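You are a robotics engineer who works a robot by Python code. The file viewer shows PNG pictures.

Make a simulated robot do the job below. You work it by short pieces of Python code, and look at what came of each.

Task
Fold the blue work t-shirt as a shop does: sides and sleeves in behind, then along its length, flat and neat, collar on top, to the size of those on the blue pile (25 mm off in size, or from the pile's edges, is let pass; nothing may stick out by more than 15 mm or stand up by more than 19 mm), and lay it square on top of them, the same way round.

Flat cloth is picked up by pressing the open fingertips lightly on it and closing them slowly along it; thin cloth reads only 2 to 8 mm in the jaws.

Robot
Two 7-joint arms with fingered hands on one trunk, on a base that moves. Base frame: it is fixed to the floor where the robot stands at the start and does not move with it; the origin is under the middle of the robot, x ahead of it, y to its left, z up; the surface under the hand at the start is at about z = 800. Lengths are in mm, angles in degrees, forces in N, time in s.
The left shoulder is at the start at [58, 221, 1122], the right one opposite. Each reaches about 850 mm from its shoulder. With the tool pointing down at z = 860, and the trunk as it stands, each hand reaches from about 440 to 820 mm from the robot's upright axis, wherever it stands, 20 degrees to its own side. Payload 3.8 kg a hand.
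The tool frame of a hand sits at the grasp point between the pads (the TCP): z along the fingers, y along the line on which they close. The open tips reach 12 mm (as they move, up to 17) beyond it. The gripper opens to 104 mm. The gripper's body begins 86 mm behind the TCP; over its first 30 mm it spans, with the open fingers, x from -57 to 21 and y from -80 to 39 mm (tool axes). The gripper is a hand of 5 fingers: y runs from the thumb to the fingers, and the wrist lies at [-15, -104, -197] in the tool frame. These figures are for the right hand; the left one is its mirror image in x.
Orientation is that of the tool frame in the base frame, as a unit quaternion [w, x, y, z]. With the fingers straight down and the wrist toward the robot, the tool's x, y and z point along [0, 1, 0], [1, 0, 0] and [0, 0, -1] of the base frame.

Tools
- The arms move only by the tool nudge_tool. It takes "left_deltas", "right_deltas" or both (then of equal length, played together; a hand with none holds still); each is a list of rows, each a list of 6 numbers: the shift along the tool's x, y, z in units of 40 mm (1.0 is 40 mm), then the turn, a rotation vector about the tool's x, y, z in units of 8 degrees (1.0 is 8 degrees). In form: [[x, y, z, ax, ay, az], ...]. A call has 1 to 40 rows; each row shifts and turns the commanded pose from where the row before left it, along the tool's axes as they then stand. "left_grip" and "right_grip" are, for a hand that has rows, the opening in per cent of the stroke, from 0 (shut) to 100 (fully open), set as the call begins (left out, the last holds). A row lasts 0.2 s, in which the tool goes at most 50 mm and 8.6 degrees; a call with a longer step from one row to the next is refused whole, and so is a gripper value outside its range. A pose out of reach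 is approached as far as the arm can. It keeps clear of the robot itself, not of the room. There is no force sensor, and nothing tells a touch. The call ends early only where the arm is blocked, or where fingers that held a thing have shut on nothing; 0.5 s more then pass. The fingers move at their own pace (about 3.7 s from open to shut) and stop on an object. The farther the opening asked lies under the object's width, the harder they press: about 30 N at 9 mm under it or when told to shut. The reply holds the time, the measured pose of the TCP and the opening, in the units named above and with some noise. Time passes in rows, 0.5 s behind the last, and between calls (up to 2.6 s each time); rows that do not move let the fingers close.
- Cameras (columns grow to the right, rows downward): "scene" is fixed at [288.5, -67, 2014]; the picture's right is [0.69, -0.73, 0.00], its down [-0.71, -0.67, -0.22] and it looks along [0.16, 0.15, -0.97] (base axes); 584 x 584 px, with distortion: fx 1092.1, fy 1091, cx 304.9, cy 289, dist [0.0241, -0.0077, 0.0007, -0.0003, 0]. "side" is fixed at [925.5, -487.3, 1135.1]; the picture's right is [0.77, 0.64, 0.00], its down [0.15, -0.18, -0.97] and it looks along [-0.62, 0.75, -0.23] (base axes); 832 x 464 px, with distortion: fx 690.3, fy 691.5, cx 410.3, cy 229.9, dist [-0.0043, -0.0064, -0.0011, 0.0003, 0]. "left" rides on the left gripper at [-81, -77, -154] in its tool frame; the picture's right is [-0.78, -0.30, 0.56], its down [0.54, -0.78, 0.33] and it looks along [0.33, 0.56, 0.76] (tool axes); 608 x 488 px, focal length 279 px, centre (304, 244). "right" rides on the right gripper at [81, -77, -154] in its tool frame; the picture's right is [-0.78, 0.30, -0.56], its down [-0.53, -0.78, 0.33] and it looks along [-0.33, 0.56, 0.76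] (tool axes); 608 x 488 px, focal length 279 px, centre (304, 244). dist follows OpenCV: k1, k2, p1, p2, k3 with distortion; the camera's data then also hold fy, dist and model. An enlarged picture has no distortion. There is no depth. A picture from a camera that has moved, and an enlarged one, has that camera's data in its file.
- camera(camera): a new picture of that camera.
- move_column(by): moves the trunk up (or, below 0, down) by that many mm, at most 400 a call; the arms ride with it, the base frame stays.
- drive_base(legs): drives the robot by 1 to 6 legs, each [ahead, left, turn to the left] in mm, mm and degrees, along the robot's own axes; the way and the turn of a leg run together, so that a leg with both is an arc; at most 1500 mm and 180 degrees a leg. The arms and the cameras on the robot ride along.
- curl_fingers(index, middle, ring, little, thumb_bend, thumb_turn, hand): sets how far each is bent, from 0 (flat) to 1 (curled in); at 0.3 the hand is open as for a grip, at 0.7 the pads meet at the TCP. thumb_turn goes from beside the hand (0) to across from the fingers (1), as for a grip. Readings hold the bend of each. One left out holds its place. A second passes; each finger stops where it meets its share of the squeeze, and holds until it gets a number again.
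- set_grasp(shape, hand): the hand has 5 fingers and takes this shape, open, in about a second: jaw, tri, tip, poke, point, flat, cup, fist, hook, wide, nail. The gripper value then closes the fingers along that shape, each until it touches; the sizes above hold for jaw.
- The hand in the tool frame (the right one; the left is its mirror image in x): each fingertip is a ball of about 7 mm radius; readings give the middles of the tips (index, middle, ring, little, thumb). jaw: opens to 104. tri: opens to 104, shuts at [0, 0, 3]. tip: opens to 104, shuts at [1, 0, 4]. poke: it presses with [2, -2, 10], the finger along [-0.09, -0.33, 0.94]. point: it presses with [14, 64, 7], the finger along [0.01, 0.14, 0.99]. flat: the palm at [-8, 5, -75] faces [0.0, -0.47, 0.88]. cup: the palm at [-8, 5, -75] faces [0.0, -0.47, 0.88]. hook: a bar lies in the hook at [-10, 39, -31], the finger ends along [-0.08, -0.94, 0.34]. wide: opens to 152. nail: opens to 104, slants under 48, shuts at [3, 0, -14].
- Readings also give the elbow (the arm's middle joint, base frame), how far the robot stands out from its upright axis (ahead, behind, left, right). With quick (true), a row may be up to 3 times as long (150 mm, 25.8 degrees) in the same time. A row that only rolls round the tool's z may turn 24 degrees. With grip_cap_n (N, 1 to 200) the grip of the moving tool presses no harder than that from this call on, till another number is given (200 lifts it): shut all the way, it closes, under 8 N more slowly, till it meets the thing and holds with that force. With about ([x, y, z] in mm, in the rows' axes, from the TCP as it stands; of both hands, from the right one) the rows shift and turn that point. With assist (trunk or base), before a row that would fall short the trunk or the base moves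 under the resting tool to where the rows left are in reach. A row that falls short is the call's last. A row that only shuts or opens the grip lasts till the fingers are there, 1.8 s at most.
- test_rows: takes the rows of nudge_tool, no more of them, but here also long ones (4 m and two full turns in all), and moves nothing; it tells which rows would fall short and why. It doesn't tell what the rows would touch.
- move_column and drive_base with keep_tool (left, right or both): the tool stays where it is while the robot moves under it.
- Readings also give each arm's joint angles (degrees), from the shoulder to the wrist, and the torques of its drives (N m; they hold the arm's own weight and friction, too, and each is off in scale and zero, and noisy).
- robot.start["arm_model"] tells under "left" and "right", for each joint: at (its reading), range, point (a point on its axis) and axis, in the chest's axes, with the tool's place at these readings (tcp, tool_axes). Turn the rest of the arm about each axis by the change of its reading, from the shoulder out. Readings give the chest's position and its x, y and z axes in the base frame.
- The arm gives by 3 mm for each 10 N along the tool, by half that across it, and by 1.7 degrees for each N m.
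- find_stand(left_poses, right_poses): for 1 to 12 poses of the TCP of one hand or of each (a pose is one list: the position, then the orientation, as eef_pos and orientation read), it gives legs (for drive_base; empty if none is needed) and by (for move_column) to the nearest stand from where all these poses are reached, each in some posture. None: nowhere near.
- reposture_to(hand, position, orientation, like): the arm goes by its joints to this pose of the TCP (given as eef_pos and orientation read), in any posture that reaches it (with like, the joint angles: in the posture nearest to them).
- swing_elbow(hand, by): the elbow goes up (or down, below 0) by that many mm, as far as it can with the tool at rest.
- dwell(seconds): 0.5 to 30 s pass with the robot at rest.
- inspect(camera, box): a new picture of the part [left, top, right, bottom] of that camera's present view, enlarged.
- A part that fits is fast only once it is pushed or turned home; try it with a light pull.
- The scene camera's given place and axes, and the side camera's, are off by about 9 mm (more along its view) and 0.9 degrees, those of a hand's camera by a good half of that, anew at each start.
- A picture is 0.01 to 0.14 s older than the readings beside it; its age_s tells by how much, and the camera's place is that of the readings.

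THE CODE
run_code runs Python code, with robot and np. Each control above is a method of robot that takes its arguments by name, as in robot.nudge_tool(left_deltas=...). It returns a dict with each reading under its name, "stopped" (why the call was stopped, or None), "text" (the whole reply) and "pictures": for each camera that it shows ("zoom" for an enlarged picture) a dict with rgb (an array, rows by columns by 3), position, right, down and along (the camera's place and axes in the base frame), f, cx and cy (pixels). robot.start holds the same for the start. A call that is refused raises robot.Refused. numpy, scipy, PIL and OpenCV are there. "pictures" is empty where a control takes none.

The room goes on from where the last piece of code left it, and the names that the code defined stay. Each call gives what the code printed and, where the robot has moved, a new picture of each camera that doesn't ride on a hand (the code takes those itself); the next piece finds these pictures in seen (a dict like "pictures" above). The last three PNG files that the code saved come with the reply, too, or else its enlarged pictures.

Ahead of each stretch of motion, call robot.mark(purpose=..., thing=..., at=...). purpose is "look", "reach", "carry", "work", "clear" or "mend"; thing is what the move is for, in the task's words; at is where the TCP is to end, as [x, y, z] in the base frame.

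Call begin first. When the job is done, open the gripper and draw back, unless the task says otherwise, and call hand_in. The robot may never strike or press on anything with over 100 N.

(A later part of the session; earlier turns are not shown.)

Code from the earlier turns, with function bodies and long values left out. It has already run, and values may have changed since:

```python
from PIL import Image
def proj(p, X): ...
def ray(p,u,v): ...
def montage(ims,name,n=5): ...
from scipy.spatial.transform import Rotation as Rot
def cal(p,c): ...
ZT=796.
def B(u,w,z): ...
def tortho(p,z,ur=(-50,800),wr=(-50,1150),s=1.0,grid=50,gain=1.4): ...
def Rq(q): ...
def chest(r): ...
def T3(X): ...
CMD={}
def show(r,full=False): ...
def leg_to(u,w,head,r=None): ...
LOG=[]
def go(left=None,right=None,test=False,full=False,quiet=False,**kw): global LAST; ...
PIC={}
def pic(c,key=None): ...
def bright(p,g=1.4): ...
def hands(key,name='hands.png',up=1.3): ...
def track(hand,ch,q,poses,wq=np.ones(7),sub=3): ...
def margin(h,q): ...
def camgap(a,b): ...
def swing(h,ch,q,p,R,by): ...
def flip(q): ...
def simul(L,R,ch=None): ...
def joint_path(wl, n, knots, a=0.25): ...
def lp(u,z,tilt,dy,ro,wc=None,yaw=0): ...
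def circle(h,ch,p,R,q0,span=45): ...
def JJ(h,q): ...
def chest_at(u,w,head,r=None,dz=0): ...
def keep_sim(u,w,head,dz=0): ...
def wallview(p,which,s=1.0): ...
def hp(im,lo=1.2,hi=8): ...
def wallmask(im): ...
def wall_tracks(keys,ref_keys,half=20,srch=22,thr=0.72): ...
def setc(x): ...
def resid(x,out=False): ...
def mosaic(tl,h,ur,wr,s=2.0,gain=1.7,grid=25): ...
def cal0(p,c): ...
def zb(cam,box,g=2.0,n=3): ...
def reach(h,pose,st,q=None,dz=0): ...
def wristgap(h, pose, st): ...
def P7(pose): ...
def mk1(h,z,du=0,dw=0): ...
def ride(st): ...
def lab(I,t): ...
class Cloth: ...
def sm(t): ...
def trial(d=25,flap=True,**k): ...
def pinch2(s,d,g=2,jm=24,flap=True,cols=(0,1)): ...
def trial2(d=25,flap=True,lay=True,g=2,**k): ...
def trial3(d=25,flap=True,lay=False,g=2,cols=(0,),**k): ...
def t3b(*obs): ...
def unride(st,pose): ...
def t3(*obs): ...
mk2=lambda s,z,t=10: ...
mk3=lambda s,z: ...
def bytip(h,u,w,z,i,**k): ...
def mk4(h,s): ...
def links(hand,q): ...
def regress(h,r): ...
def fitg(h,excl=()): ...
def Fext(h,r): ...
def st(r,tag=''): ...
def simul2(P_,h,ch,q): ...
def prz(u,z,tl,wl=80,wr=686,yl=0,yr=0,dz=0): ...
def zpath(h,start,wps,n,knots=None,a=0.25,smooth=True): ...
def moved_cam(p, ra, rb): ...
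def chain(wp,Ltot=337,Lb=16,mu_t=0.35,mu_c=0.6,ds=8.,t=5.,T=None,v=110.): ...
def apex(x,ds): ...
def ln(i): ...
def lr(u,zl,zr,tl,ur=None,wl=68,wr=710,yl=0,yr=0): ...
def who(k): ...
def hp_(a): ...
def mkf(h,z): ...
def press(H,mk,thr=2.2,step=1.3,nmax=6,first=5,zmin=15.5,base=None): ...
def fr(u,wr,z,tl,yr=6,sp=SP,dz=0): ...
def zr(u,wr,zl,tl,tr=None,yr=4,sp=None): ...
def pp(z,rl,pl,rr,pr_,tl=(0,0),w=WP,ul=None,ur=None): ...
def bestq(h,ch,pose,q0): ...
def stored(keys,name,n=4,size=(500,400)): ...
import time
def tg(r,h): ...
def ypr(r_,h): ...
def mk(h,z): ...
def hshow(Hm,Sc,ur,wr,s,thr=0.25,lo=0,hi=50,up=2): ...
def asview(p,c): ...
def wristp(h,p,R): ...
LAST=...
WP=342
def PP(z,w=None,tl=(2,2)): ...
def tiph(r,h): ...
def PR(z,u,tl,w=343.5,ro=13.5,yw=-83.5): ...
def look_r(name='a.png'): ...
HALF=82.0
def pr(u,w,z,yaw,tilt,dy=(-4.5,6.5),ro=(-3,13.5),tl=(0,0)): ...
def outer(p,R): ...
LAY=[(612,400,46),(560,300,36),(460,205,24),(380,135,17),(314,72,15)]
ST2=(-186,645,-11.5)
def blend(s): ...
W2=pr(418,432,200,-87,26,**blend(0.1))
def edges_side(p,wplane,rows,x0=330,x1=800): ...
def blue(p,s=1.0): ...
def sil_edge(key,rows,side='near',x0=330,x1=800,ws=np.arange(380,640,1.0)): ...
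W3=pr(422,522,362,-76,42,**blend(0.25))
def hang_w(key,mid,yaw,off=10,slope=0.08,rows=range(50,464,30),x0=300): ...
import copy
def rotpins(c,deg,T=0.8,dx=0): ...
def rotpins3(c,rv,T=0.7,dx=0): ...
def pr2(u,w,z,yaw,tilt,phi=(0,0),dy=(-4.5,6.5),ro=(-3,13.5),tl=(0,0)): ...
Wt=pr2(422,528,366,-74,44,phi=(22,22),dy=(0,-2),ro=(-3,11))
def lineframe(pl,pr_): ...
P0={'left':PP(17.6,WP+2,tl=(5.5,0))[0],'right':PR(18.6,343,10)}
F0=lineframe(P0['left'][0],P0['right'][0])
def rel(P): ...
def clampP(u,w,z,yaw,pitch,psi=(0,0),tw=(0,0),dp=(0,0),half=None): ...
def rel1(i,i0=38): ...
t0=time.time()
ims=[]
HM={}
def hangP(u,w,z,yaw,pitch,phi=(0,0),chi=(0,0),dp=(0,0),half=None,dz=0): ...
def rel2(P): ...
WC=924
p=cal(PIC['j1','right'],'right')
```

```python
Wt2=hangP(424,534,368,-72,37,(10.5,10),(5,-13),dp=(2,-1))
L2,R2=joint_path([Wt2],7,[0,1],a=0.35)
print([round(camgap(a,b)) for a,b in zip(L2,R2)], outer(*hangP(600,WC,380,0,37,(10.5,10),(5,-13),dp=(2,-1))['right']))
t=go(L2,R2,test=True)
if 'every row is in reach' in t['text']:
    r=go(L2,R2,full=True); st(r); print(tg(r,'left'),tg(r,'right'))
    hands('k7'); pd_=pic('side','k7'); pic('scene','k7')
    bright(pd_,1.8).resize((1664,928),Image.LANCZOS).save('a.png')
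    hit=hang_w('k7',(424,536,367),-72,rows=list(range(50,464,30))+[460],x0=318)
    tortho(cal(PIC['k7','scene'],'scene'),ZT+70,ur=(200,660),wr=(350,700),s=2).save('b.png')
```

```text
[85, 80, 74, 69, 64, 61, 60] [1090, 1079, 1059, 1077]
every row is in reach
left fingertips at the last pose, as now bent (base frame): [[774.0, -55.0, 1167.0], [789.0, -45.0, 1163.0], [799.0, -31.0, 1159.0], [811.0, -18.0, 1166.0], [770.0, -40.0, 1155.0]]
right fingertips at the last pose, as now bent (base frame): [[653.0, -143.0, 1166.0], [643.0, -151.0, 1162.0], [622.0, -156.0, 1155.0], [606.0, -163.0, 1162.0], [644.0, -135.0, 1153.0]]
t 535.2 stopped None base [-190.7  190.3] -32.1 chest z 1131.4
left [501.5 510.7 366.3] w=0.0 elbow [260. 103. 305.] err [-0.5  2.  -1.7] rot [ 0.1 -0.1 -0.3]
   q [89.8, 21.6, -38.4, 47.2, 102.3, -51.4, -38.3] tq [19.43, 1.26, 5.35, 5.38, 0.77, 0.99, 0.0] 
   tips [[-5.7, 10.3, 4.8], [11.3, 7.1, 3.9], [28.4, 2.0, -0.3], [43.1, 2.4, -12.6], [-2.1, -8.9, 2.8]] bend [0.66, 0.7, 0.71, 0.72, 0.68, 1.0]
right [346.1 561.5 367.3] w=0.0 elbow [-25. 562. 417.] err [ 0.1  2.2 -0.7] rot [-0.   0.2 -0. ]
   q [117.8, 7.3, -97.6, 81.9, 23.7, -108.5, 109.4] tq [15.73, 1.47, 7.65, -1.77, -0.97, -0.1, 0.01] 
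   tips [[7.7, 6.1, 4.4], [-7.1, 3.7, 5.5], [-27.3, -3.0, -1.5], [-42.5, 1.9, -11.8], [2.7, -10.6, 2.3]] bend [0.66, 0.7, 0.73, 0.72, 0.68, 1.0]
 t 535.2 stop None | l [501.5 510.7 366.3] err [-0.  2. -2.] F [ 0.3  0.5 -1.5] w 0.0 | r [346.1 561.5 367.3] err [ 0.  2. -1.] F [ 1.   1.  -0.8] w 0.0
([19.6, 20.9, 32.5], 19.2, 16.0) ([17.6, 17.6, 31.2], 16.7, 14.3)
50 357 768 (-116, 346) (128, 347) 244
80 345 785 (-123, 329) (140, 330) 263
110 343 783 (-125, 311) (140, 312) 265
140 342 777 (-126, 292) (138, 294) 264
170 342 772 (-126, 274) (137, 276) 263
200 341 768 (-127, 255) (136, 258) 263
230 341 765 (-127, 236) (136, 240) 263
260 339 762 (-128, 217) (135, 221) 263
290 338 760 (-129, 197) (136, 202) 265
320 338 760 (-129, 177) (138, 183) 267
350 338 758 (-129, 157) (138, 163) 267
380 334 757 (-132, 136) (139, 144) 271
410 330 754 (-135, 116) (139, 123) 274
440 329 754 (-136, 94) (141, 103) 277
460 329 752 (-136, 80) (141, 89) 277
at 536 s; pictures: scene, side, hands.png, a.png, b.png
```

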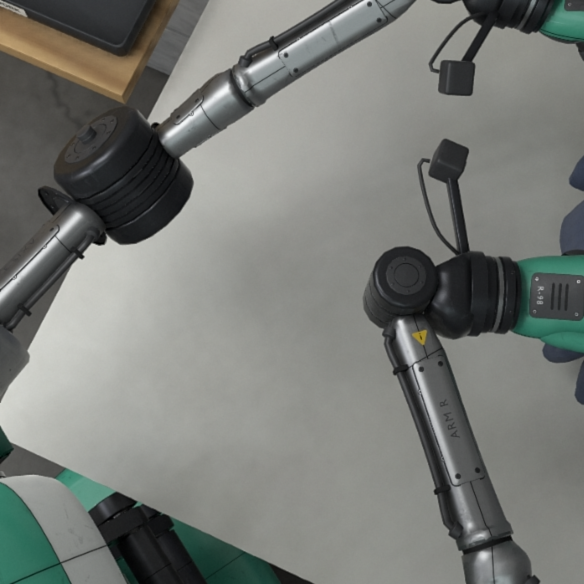

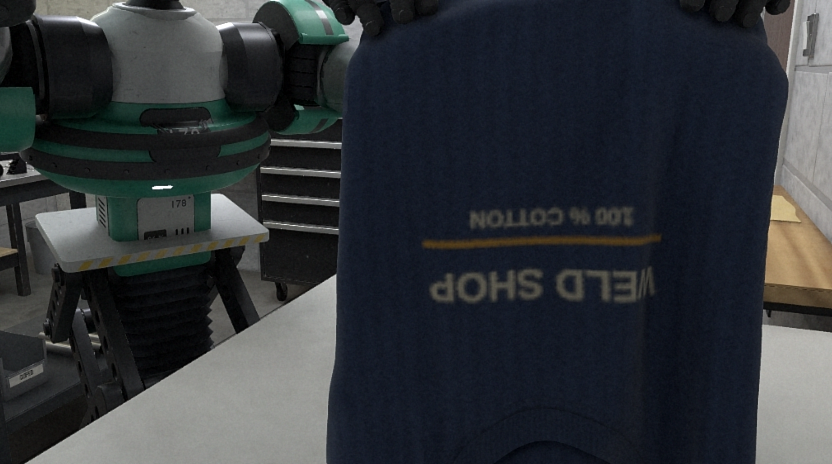

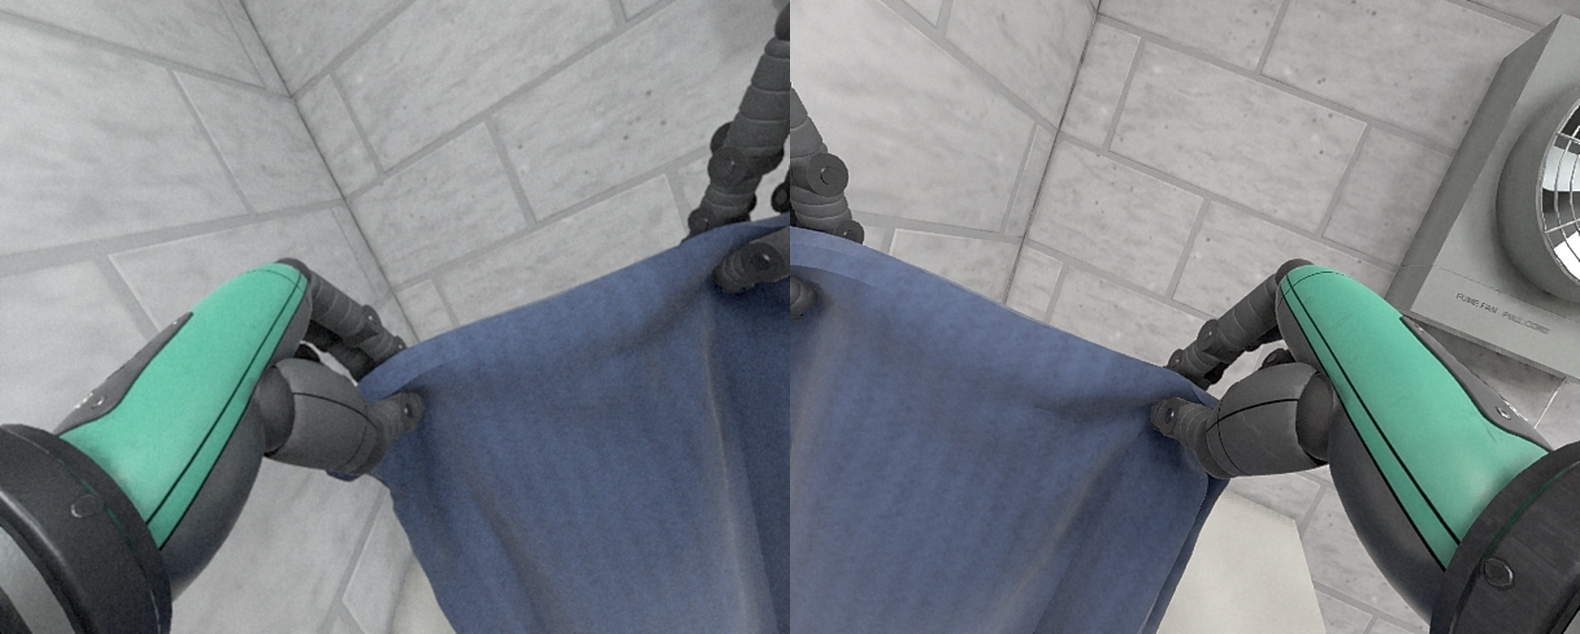

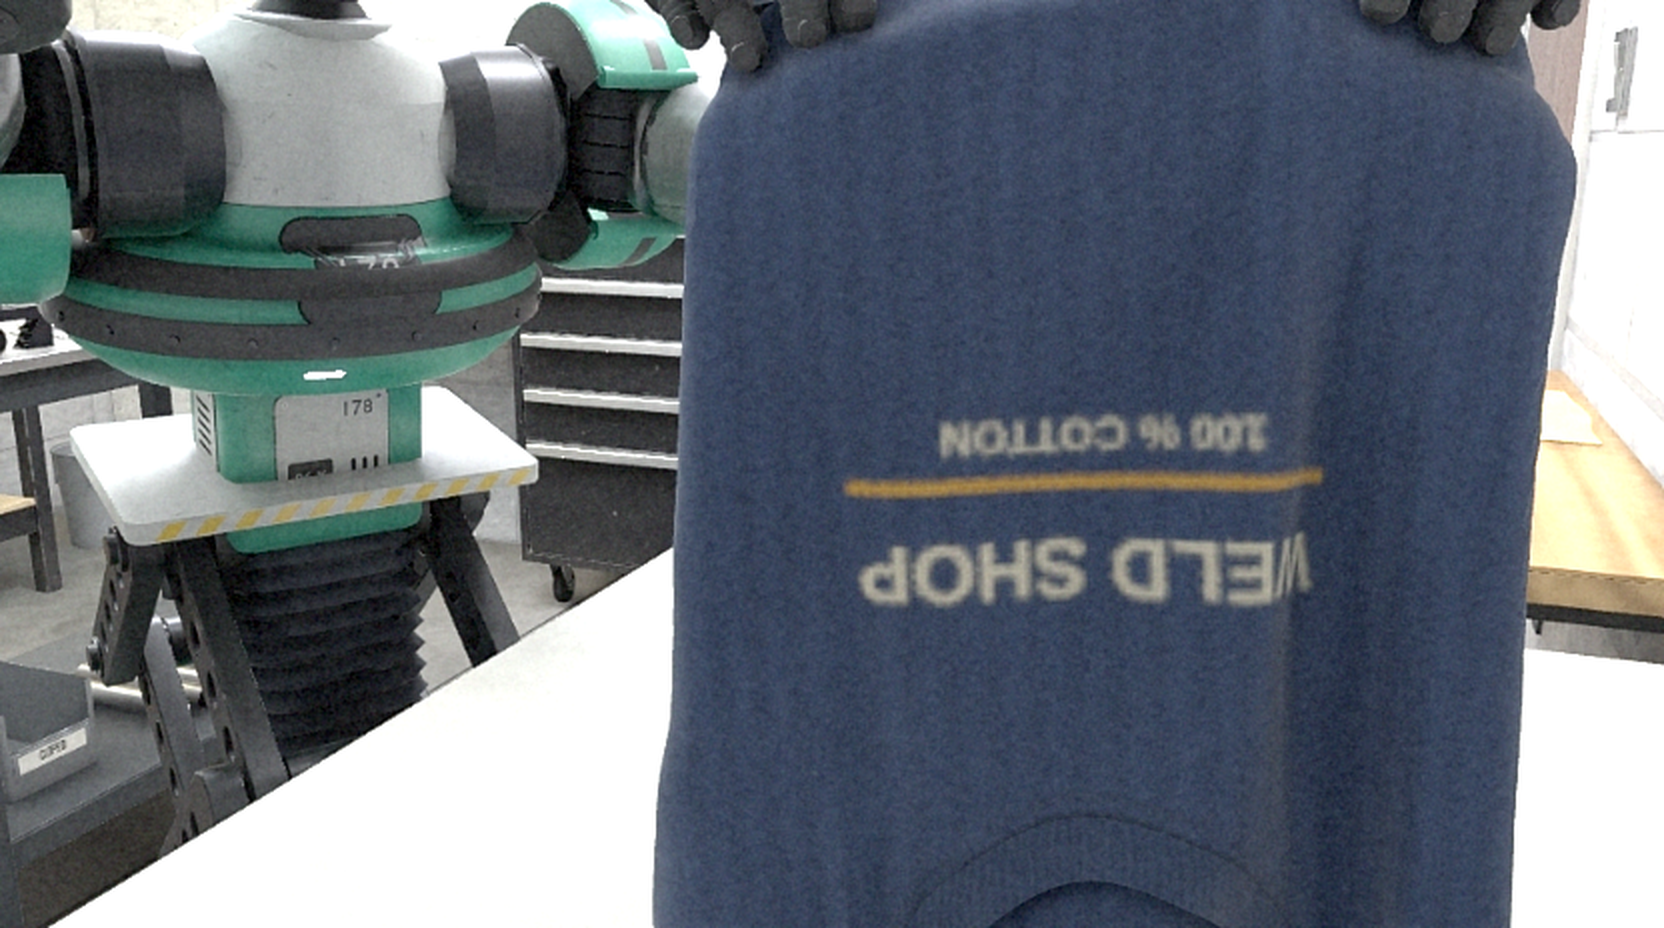

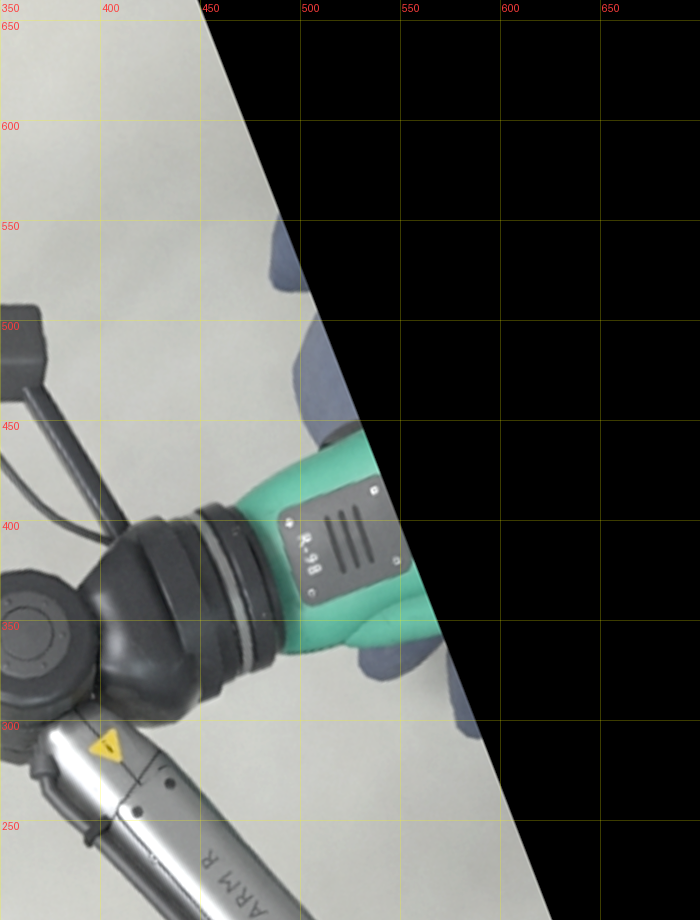

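```python
ST2=(-186,645,-11.5); WC=926   # hands' midpoint; the cloth's middle is 4 mm left of it
def LP(u,z,pitch,phi,chi,dp=(2,-1),wc=None): return hangP(u,WC if wc is None else wc,z,0,pitch,phi,chi,dp)
LAYW=[LP(612,405,38,(10,11),(5,-13)),LP(558,330,37,(10,11),(5,-13)),LP(468,250,33,(8,9),(5,-13)),LP(375,160,28,(6,6),(5,-13)),LP(318,102,25,(5,5),(5,-13)),LP(297,74,24,(5,5),(5,-13))]
for P in LAYW: print('gap %.0f'%camgap(P['left'],P['right']),outer(*P['right']),'wg %.0f %.0f'%(wristgap('left',P['left'],ST2),wristgap('right',P['right'],ST2)))
W5={h:unride(ST2,LAYW[0][h]) for h in ('left','right')}; print([T3(W5[h][0]) for h in W5])
W4=hangP(452,625,398,-47,38,(10,10.5),(5,-13),dp=(2,-1))
L3,R3=joint_path([W4,W5],22,[0,0.48,1],a=0.35)
o=simul(L3,R3)
for h in o: print(np.array([np.r_[x[0],x[1],x[2]] for x in o[h]])[::3].round().astype(int))
print([round(np.linalg.norm(a[0]-b[0])) for a,b in zip(L3,R3)],min(camgap(a,b) for a,b in zip(L3,R3)))
t=go(L3,R3,test=True)
ch2=chest_at(*ST2)
cc,e=circle('right',ch2,*LAYW[0]['right'],o['right'][-1][0],span=70)
for q,el in cc[::6]: print(q.round(),el.round())
```

```text
gap 59 [1092, 1081, 1061, 1079] wg 613 606
gap 60 [1093, 1081, 1061, 1079] wg 559 546
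gap 60 [1095, 1082, 1061, 1079] wg 492 465
gap 58 [1095, 1081, 1061, 1077] wg 443 396
gap 57 [1096, 1081, 1061, 1077] wg 425 367
gap 58 [1096, 1082, 1061, 1077] wg 424 362
[array([486.2, 657.5, 405. ]), array([428.5, 811. , 405. ])]
left max err 0.3 min margin 15 end q [105.  -8. -62.  31.  10. -45.  65.] elbow [180. 241. 370.] max elbow w 241
right max err 0.3 min margin 7 end q [112.  26. -95.  38. 110. -13.   3.] elbow [-82. 636. 388.] max elbow w 655
[[ 90  22 -38  48 102 -51 -38   0 261 102 305]
 [ 90  22 -41  51  98 -46 -31   0 261 101 306]
 [ 92  23 -48  54  86 -37 -15   0 261 103 314]
 [ 96  21 -56  57  65 -32  13   0 259 112 328]
 [ 98  16 -59  57  39 -35  38   0 251 137 334]
 [ 99   7 -60  51  22 -42  53   0 231 179 344]
 [103  -3 -62  39  12 -45  62   0 200 221 360]
 [105  -8 -62  31  10 -45  65   0 180 241 370]]
[[ 118    7  -98   82   24 -108  109    0  -24  563  418]
 [ 118   12  -98   84   23 -101  108    0  -39  581  419]
 [ 119   20  -98   85   22  -87  105    0  -66  611  419]
 [ 118   27  -97   83   21  -69  101    0  -94  637  412]
 [ 117   32  -97   77   23  -49   96    0 -112  652  404]
 [ 116   33  -99   65   32  -28   86    0 -115  654  400]
 [ 123   26 -120   48   74   -6   60    0  -97  634  425]
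 [ 112   26  -95   38  110  -13    3    0  -82  636  388]]
[164, 164, 164, 164, 164, 164, 164, 164, 164, 164, 164, 164, 164, 164, 164, 164, 164, 164, 164, 164, 164, 164] 58.238447760649
every row is in reach
left fingertips at the last pose, as now bent (base frame): [[817.0, -196.0, 1204.0], [818.0, -179.0, 1200.0], [814.0, -162.0, 1196.0], [810.0, -144.0, 1203.0], [803.0, -190.0, 1192.0]]
right fingertips at the last pose, as now bent (base frame): [[811.0, -346.0, 1204.0], [810.0, -359.0, 1198.0], [801.0, -378.0, 1191.0], [796.0, -396.0, 1198.0], [798.0, -348.0, 1191.0]]
[ 121.   23. -121.   38.  163.   -7.  -27.] [ 529. -660. 1213.]
[ 119.   24. -114.   38.  144.   -8.  -14.] [ 530. -663. 1206.]
[ 116.   25. -105.   38.  125.  -10.   -3.] [ 532. -666. 1196.]
[112.  26. -93.  38. 107. -13.   4.] [ 535. -668. 1182.]
[106.  25. -77.  38.  91. -18.   7.] [ 539. -666. 1164.]
[100.  23. -59.  38.  77. -23.   5.] [ 542. -659. 1144.]
[ 95.  19. -41.  38.  64. -28.   1.] [ 545. -645. 1127.]
[ 92.  14. -23.  38.  52. -33.  -5.] [ 547. -625. 1115.]
[ 90.   8.  -5.  38.  40. -37. -12.] [ 548. -602. 1108.]
[ 91.   1.  13.  38.  28. -40. -20.] [ 546. -578. 1110.]
[ 93.  -5.  31.  38.  16. -42. -28.] [ 544. -556. 1119.]
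[ 98. -10.  49.  38.   4. -43. -37.] [ 540. -538. 1134.]
[103. -13.  67.  38.  -7. -43. -45.] [ 536. -526. 1154.]
[109. -15.  86.  38. -18. -42. -53.] [ 532. -522. 1176.]
[116. -14. 104.  38. -30. -39. -61.] [ 527. -524. 1198.]
at 536 s; pictures: scene, side
```

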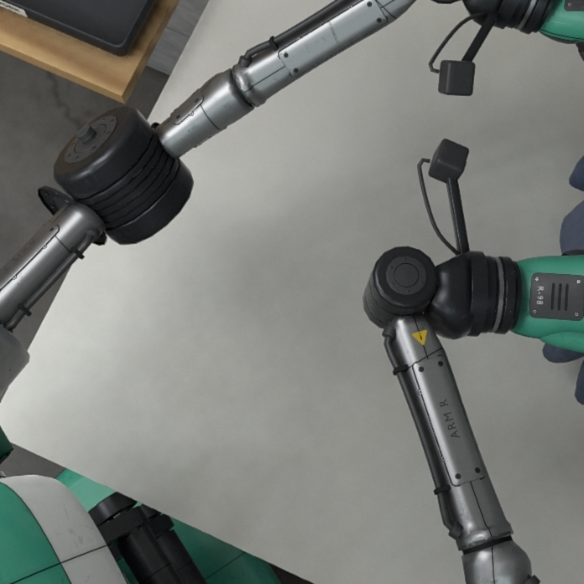

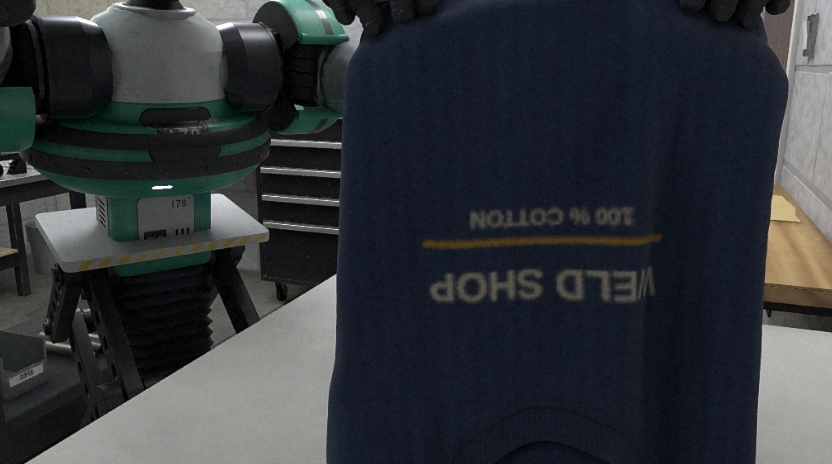

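```python
LAYW=[LP(612,405,38,(10,11),(5,-13)),LP(558,330,37,(10,11),(5,-13)),LP(468,250,33,(8,9),(6,-14)),LP(375,160,28,(6,6),(7,-15)),LP(318,102,25,(5,5),(7,-15)),LP(297,74,24,(5,5),(7,-15))]
CP=LP(610,410,38,(10,11),(5,-13),wc=WC-18)
W5={h:unride(ST2,CP[h]) for h in ('left','right')}
W4=hangP(450,632,402,-42,38,(10,10.5),(5,-13),dp=(2,-1))
L3,R3=joint_path([W4],14,[0,1],a=0.4)
t=go(L3,R3,test=True)
if 'every row is in reach' in t['text']:
    r=go(L3,R3,full=True); st(r); print(tg(r,'left'),tg(r,'right'))
    ch=chest(LAST); cc,e=circle('right',ch,*CMD['right'],np.array(LAST['right_joint angles']),span=60)
    for q,el in cc[::5]: print(q.round(),T3(el).round())
    pic('side','k8')
```

```text
every row is in reach
left fingertips at the last pose, as now bent (base frame): [[803.0, -112.0, 1201.0], [810.0, -95.0, 1197.0], [813.0, -78.0, 1193.0], [816.0, -61.0, 1200.0], [792.0, -101.0, 1189.0]]
right fingertips at the last pose, as now bent (base frame): [[743.0, -249.0, 1201.0], [737.0, -260.0, 1196.0], [722.0, -275.0, 1189.0], [711.0, -290.0, 1195.0], [731.0, -246.0, 1188.0]]
t 539.3 stopped None base [-190.7  190.3] -32.1 chest z 1136.0
left [504.  573.1 401. ] w=0.0 elbow [255. 117. 330.] err [-0.9  2.  -1. ] rot [ 0.2 -0.1  0.1]
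   q [95.3, 19.9, -57.7, 61.7, 44.0, -35.0, 33.5] tq [19.28, 0.47, 6.97, 3.18, -0.3, 1.26, -0.07] 
   tips [[-5.7, 10.3, 4.8], [11.3, 7.1, 3.9], [28.4, 2.0, -0.3], [43.1, 2.4, -12.6], [-2.1, -8.9, 2.8]] bend [0.66, 0.7, 0.71, 0.72, 0.68, 1.0]
right [395.3 695.1 401.3] w=0.0 elbow [-111.  650.  408.] err [ 0.2  2.2 -0.7] rot [ 0.1 -0.1  0.2]
   q [116.3, 31.4, -96.2, 81.0, 21.1, -56.3, 97.5] tq [17.08, -0.14, 9.0, -1.22, -0.9, 0.07, 0.07] 
   tips [[6.9, 5.2, 5.2], [-7.1, 3.7, 5.5], [-27.9, -3.1, -1.9], [-42.5, 1.9, -11.8], [4.0, -10.8, 4.3]] bend [0.67, 0.71, 0.73, 0.72, 0.69, 1.0]
 t 539.3 stop None | l [504.  573.1 401. ] err [-1.  2. -1.] F [-0.  -0.4 -0.4] w 0.0 | r [395.3 695.1 401.3] err [ 0.  2. -1.] F [ 2.1  0.9 -0.8] w 0.0
([19.6, 20.9, 32.5], 19.2, 16.0) ([16.3, 18.3, 33.4], 16.0, 14.5)
[ 148.   13. -147.   81.   37.  -41.  133.] [-108.  561.  533.]
[ 141.   21. -134.   81.   34.  -46.  123.] [-114.  595.  506.]
[ 133.   26. -121.   81.   29.  -50.  113.] [-116.  622.  474.]
[ 124.   30. -107.   81.   25.  -54.  105.] [-115.  640.  438.]
[114.  32. -93.  81.  20. -57.  96.] [-110.  651.  401.]
[104.  31. -79.  81.  15. -59.  87.] [-102.  653.  364.]
[ 95.  28. -65.  81.   9. -61.  79.] [-91. 648. 326.]
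[ 86.  24. -52.  81.   3. -62.  69.] [-77. 634. 290.]
[ 79.  17. -39.  81.  -3. -62.  60.] [-61. 610. 257.]
[ 73.   8. -27.  81. -10. -61.  49.] [-43. 577. 231.]
[ 70.  -1. -16.  81. -17. -58.  39.] [-24. 537. 214.]
[ 68. -12.  -5.  81. -23. -55.  28.] [ -7. 492. 209.]
[ 68. -22.   6.  81. -29. -51.  17.] [  7. 447. 217.]
at 540 s; pictures: scene, side
```

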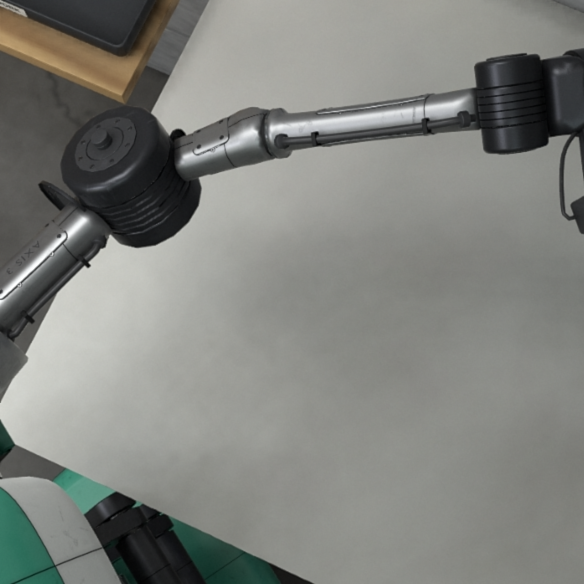

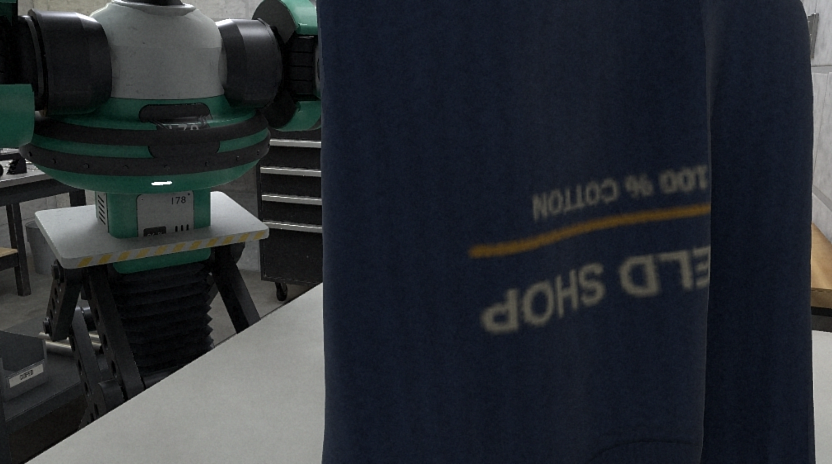

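```python
ch=chest(LAST); ch2=chest_at(*ST2)
L4,R4=joint_path([W5],12,[0,1],a=0.4)
KN=[0,0.06,0.25,0.5,0.76,0.92,1]
RL=zpath('right',CP['right'],[P['right'] for P in LAYW],30,knots=KN); LL=zpath('left',CP['left'],[P['left'] for P in LAYW],30,knots=KN)
def ch_show(o,st=4): print(np.array([np.r_[x[0],x[1],x[2]] for x in o])[::st].round().astype(int))
for by in (-150,-175,-190):
    q=swing('right',ch,np.array(LAST['right_joint angles']),*CMD['right'],by); print(by,q.round())
    o1=track('right',ch,q,R4); o2=track('right',ch2,o1[-1][0],RL)
    print('  carry',o1[-1][0].round(),'min margin',round(min(margin('right',x[0]).min() for x in o1+o2)),'elbow w',[int(x[2][1]) for x in o2[::3]],'h',[int(x[2][2]) for x in o2[::3]],o2[-1][0].round())
o1=track('left',ch,np.array(LAST['left_joint angles']),L4); o2=track('left',ch2,o1[-1][0],LL); ch_show(o2)
for i in (40,41,42,43,44): print(np.round(LOG[i]['right_joint angles']),T3(np.array(LOG[i]['right_elbow'])),T3(np.array(LOG[i]['left_elbow'])))
```

```text
-150 [ 79.  17. -39.  81.  -3. -62.  60.]
  carry [ 94.  19. -40.  42.  57. -28.   7.] min margin 24 elbow w [1003, 1003, 1038, 1068, 1090, 1107, 1119, 1126, 1128, 1123] h [329, 332, 284, 238, 212, 196, 189, 189, 192, 188] [ -1.  61.  -7. 120.  19. -23.  55.]
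-175 [ 74.   9. -28.  81.  -9. -61.  50.]
  carry [ 91.  15. -27.  42.  49. -32.   2.] min margin 24 elbow w [989, 990, 1018, 1041, 1059, 1073, 1082, 1087, 1087, 1082] h [318, 323, 267, 213, 180, 157, 143, 135, 135, 135] [ -2.  48.   1. 120.  34. -28.  29.]
-190 [ 70.   2. -19.  81. -15. -59.  42.]
  carry [ 89.  11. -16.  42.  43. -35.  -3.] min margin 24 elbow w [974, 978, 997, 1012, 1023, 1032, 1036, 1037, 1034, 1030] h [312, 318, 256, 196, 157, 128, 107, 94, 89, 90] [ -1.  33.   7. 120.  41. -36.  10.]
[[102  -4 -61  39   9 -48  64   0 187 540 364]
 [102  -8 -62  35   7 -46  66   0 180 558 364]
 [ 90   4 -65  64   1 -60  74   0 198 503 301]
 [ 84   9 -68  80  -1 -69  76   0 197 477 266]
 [ 78  12 -71  92  -3 -77  79   0 189 461 235]
 [ 72  13 -75 101  -7 -83  82   0 178 452 206]
 [ 66  13 -81 105 -11 -88  86   0 162 452 178]
 [ 63  12 -84 106 -14 -89  88   0 152 452 164]]
[ 130.   31. -121.   59.   52.  -23.   69.] [-65.  730.7 445.9] [222.1 241.3 316.1]
[ 61.  20. -13.  83.  17. -74.   7.] [  45.5 1001.1  177. ] [196.2 443.7 271.1]
[ 44.  20.  -3. 101.  17. -82.   2.] [ -8.5 991.9 114. ] [185.8 424.5 232.1]
[ 24.  22.   3. 117.  19. -82.   3.] [-96.1 994.9  72. ] [167.8 409.7 191. ]
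[ 21.  23.   4. 118.  20. -83.   3.] [-107.9  995.    68.9] [168.  411.8 188.9]
at 540 s; pictures: none, as the robot has not moved
```

```python
gp=lambda r,h='right':(np.array(r[h+'_eef_pos'],float),Rq(r[h+'_orientation']))
P_=zpath('right',gp(LOG[41]),[gp(LOG[i]) for i in (42,43,44)],15)
o=track('right',chest(LOG[41]),np.array(LOG[41]['right_joint angles']),P_); print('first lay in tracker: elbow w',[int(x[2][1]) for x in o[::2]],o[-1][0].round())
q=swing('right',ch,np.array(LAST['right_joint angles']),*CMD['right'],-230); print(q.round())
o1=track('right',ch,q,R4); print(o1[-1][0].round())
for pit in ((33,28,25,24),(30,22,16,14)):
  for st2 in (ST2,(-186,630,-11.5),(-186,645,-8)):
    LW=[LP(612,405,38,(10,11),(5,-13)),LP(558,330,37,(10,11),(5,-13)),LP(468,250,pit[0],(8,9),(6,-14)),LP(375,160,pit[1],(6,6),(7,-15)),LP(318,102,pit[2],(5,4),(7,-15)),LP(297,74,pit[3],(5,4),(7,-15))]
    RL=zpath('right',CP['right'],[P['right'] for P in LW],30,knots=KN)
    o2=track('right',chest_at(*st2),o1[-1][0],[RL[0]]*3+RL)[3:]
    print(pit,st2,'elbow w',[int(x[2][1]) for x in o2[::3]],'u,h',[(int(x[2][0]),int(x[2][2])) for x in o2[14::3]],o2[-1][0].round(),outer(*RL[-1]),round(wristgap('left',LW[0]['left'],st2)))
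```

```text
first lay in tracker: elbow w [1001, 1007, 1013, 1019, 1023, 1025, 1027, 1028] [ 20.  31.   0. 118.  24. -80.  10.]
[ 68.  -8.  -8.  81. -21. -56.  31.]
[ 88.   5.  -3.  42.  34. -38.  -9.]
(33, 28, 25, 24) (-186, 645, -11.5) elbow w [955, 961, 968, 970, 973, 973, 971, 966, 959, 953] u,h [(-1, 118), (-44, 90), (-92, 68), (-144, 56), (-182, 52), (-194, 52)] [  2.  15.  14. 121.  42. -48.  -9.] [1088, 1078, 1061, 1076] 614
(33, 28, 25, 24) (-186, 630, -11.5) elbow w [946, 952, 959, 962, 964, 965, 963, 957, 950, 943] u,h [(-1, 122), (-44, 93), (-91, 71), (-142, 58), (-179, 53), (-191, 53)] [  3.  16.  15. 119.  45. -49. -11.] [1088, 1078, 1061, 1076] 622
(33, 28, 25, 24) (-186, 645, -8) elbow w [957, 964, 970, 973, 976, 976, 974, 968, 960, 953] u,h [(2, 113), (-42, 86), (-91, 66), (-144, 55), (-182, 53), (-194, 54)] [ -1.  15.  18. 123.  44. -48.  -9.] [1088, 1078, 1061, 1076] 627
(30, 22, 16, 14) (-186, 645, -11.5) elbow w [955, 961, 968, 971, 975, 977, 977, 975, 972, 966] u,h [(4, 125), (-34, 98), (-76, 77), (-121, 63), (-153, 57), (-164, 55)] [  9.  17.  13. 119.  39. -62.  -2.] [1095, 1082, 1061, 1079] 614
(30, 22, 16, 14) (-186, 630, -11.5) elbow w [946, 952, 959, 962, 966, 969, 969, 967, 963, 957] u,h [(4, 128), (-34, 101), (-76, 80), (-120, 66), (-152, 59), (-162, 57)] [ 10.  18.  15. 117.  42. -62.  -4.] [1095, 1082, 1061, 1079] 622
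(30, 22, 16, 14) (-186, 645, -8) elbow w [957, 964, 970, 973, 978, 980, 980, 977, 972, 966] u,h [(8, 119), (-31, 93), (-75, 74), (-120, 62), (-153, 57), (-164, 56)] [  5.  17.  18. 121.  41. -62.  -2.] [1095, 1082, 1061, 1079] 627
at 540 s; pictures: none, as the robot has not moved
```

```python
r=robot.swing_elbow(hand='right',by=-195); LAST=r; LOG.append(r); show(r,True); st(r); print(r['text'][:400])
L4,R4=joint_path([W5],11,[0,1],a=0.4)
o=simul(L4,R4)
t=go(L4,R4,test=True)
if 'every row is in reach' in t['text'] and not r['stopped']:
    r=go(L4,R4,full=True); st(r); print(tg(r,'left'),tg(r,'right'))
    c,Rc=chest_at(*ST2); c0,R0=chest(LAST)
    print('elbow after drive',T3(c+Rc@R0.T@(np.array(r['right_elbow'])-c0)), leg_to(*ST2))
    hands('k9')
```

```text
t 542.6 stopped None base [-190.7  190.3] -32.1 chest z 1132.1
left [504.1 573.  401.1] w=0.0 elbow [257. 118. 328.] err [-0.8  1.9 -0.9] rot [ 0.1 -0.1  0.2]
   q [95.9, 19.9, -57.6, 61.9, 44.2, -35.4, 33.4] tq [18.72, 0.46, 6.95, 2.96, -0.3, 1.25, -0.04] 
   tips [[-5.7, 10.3, 4.8], [11.3, 7.1, 3.9], [28.4, 2.0, -0.3], [43.1, 2.4, -12.6], [-1.0, -7.7, 2.9]] bend [0.66, 0.7, 0.71, 0.72, 0.68, 1.0]
right [395.1 695.2 401.1] w=0.0 elbow [-31. 554. 217.] err [ 0.   2.3 -0.9] rot [0.3 0.2 0.1]
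   q [71.5, 2.8, -19.8, 81.3, -13.2, -59.6, 42.3] tq [16.8, -0.55, 2.58, 6.05, -0.51, 1.02, 0.08] 
   tips [[6.5, 6.1, 4.9], [-7.5, 3.7, 4.1], [-27.9, -3.1, -1.9], [-42.5, 1.9, -11.8], [4.0, -10.8, 4.3]] bend [0.66, 0.71, 0.73, 0.72, 0.69, 1.0]
 t 542.6 stop None | l [504.1 573.  401.1] err [-1.  2. -1.] F [-0.6 -1.2 -0.1] w 0.0 | r [395.1 695.2 401.1] err [ 0.  2. -1.] F [-0.2  0.1 -0.9] w 0.0
t: 542.6
left_eef_pos: [797.1, -101.5, 1197.1]
left_orientation: [0.379, 0.793, 0.462, 0.121]
left_gripper_width: 0.0
left_shape: jaw
left_bend: [0.66, 0.7, 0.71, 0.72, 0.68, 1.0]
left_fingertips: [[-5.7, 10.3, 4.8], [11.3, 7.1, 3.9], [28.4, 2.0, -0.3], [43.1, 2.4, -12.6], [-1.0, -7.7, 2.9]]
left_joint angles: [95.9, 19.9, -57.6, 61.9, 44.2, -35.4, 33.4]
left_joint torques: [18.72, 0.46, 6.95, 2.9
left max err 0.1 min margin 20 end q [103.  -3. -61.  40.   9. -48.  64.] elbow [198. 222. 361.] max elbow w 222
right max err 0.1 min margin 26 end q [ 90.  11. -17.  42.  43. -35.  -2.] elbow [-39. 601. 309.] max elbow w 601
every row is in reach
left fingertips at the last pose, as now bent (base frame): [[815.0, -178.0, 1209.0], [816.0, -161.0, 1205.0], [813.0, -144.0, 1201.0], [809.0, -127.0, 1208.0], [802.0, -172.0, 1198.0]]
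right fingertips at the last pose, as now bent (base frame): [[809.0, -328.0, 1209.0], [808.0, -342.0, 1204.0], [799.0, -361.0, 1197.0], [795.0, -378.0, 1203.0], [798.0, -328.0, 1196.0]]
t 545.6 stopped None base [-190.7  190.3] -32.1 chest z 1133.3
left [489.4 641.8 408.3] w=0.0 elbow [198. 219. 369.] err [-1.3  1.8 -1.7] rot [0.4 0.  0.3]
   q [104.5, -2.7, -66.0, 39.6, 13.5, -47.8, 65.5] tq [19.8, 1.2, 4.97, 2.83, -0.79, 0.68, -0.07] 
   tips [[-5.7, 10.3, 4.8], [11.3, 7.1, 3.9], [28.4, 2.0, -0.3], [43.1, 2.4, -12.6], [-0.3, -9.1, 2.8]] bend [0.66, 0.7, 0.71, 0.72, 0.68, 1.0]
right [432.9 795.1 409.6] w=0.0 elbow [-47. 610. 317.] err [-0.1  1.6 -0.4] rot [0.1 0.3 0.2]
   q [91.3, 14.3, -25.6, 41.3, 49.3, -32.7, 0.8] tq [18.92, 0.35, 3.11, 6.78, -0.05, 0.97, 0.05] 
   tips [[6.9, 4.7, 5.1], [-7.7, 3.6, 4.4], [-27.6, -3.7, -2.1], [-42.5, 1.9, -11.8], [4.2, -11.9, 3.8]] bend [0.67, 0.71, 0.73, 0.72, 0.69, 0.99]
 t 545.6 stop None | l [489.4 641.8 408.3] err [-1.  2. -2.] F [ 1.4  1.3 -0.4] w 0.0 | r [432.9 795.1 409.6] err [-0.  2. -0.] F [-0.4  0.1 -0.5] w 0.0
([20.2, 20.0, 30.9], 19.4, 16.2) ([16.9, 19.6, 33.4], 16.6, 15.5)
elbow after drive [ 96.3 987.4 317.1] [174.21303034878514, -422.6803250909113, 20.607896728666194]
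at 546 s; pictures: scene, side, hands.png
```

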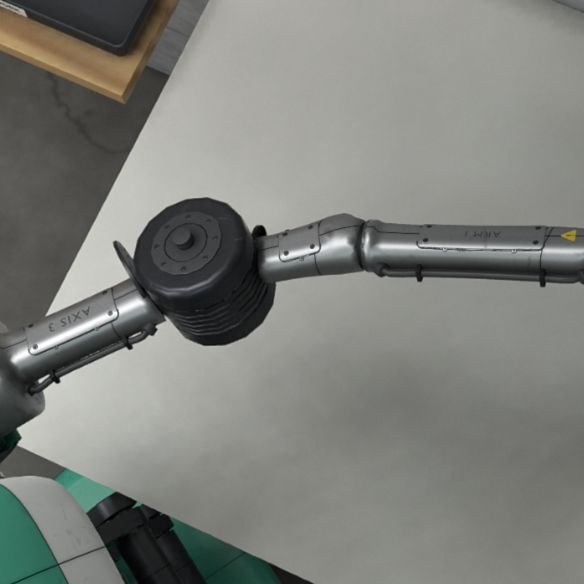

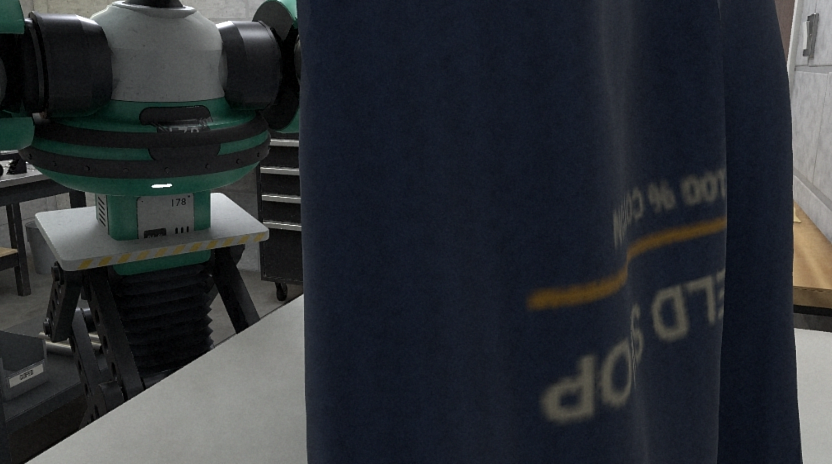

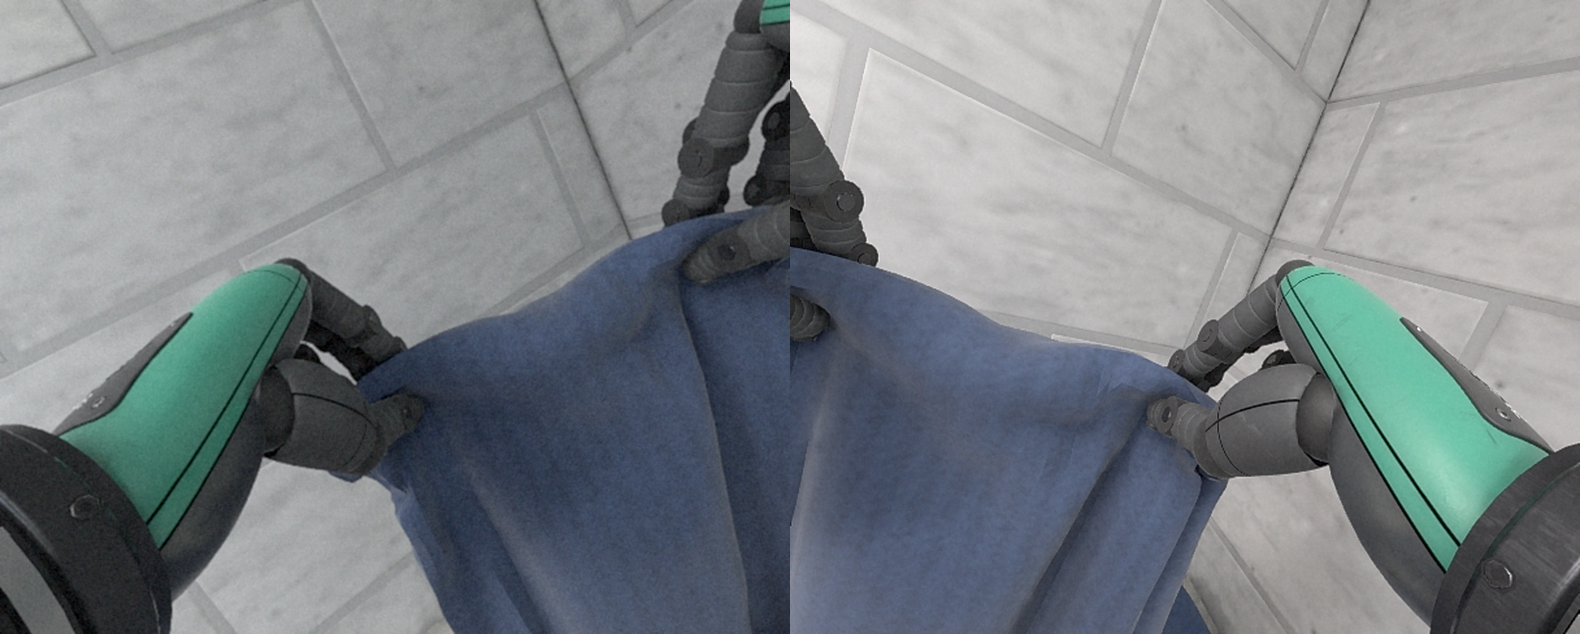

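```python
from scipy.optimize import least_squares
def logat(t): return min(LOG,key=lambda r:abs(r['t']-t))
def toolrays(key,t,cam,other,px):
    r=logat(t); p,R=gp(r,other); q=cal(PIC[key,cam],cam)
    return [(R.T@(q['position']-p),R.T@ray(q,x,y)) for x,y in px]
ims=[]
for key in ('k3','k5','k7','k9'):
    a=bright(PIC[key,'left'],1.8).crop((488,60,608,240)).resize((480,720),Image.LANCZOS); b=bright(PIC[key,'right'],1.8).crop((0,70,120,250)).resize((480,720),Image.LANCZOS); ims.append((a,b))
montage([x[0] for x in ims]+[x[1] for x in ims],'a.png',4)
for key,t in (('k3',516.7),('k5',528.9),('k7',535.2),('k9',545.6)):
    r=logat(t); o=[]
    for cam,other in (('left','right'),('right','left')):
        p,R=gp(r,other); q=cal(PIC[key,cam],cam); tips=np.array(r[other+'_fingertips'])
        uv,_=proj(q,np.array([p+R@tips[0],p+R@tips[4]])); o.append(((uv-([488,60] if cam=='left' else [0,70]))*4).round())
    print(key,[x.tolist() for x in o],round(np.linalg.norm(gp(r,'left')[0]-gp(r)[0]),1))
```

```text
k3 [[[136.0, 384.0], [283.0, 427.0]], [[417.0, 429.0], [284.0, 460.0]]] 162.7
k5 [[[107.0, 420.0], [253.0, 476.0]], [[365.0, 460.0], [232.0, 513.0]]] 164.4
k7 [[[149.0, 526.0], [253.0, 597.0]], [[183.0, 575.0], [47.0, 667.0]]] 163.5
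k9 [[[157.0, 511.0], [243.0, 587.0]], [[170.0, 602.0], [16.0, 696.0]]] 163.4
at 546 s; pictures: a.png
```

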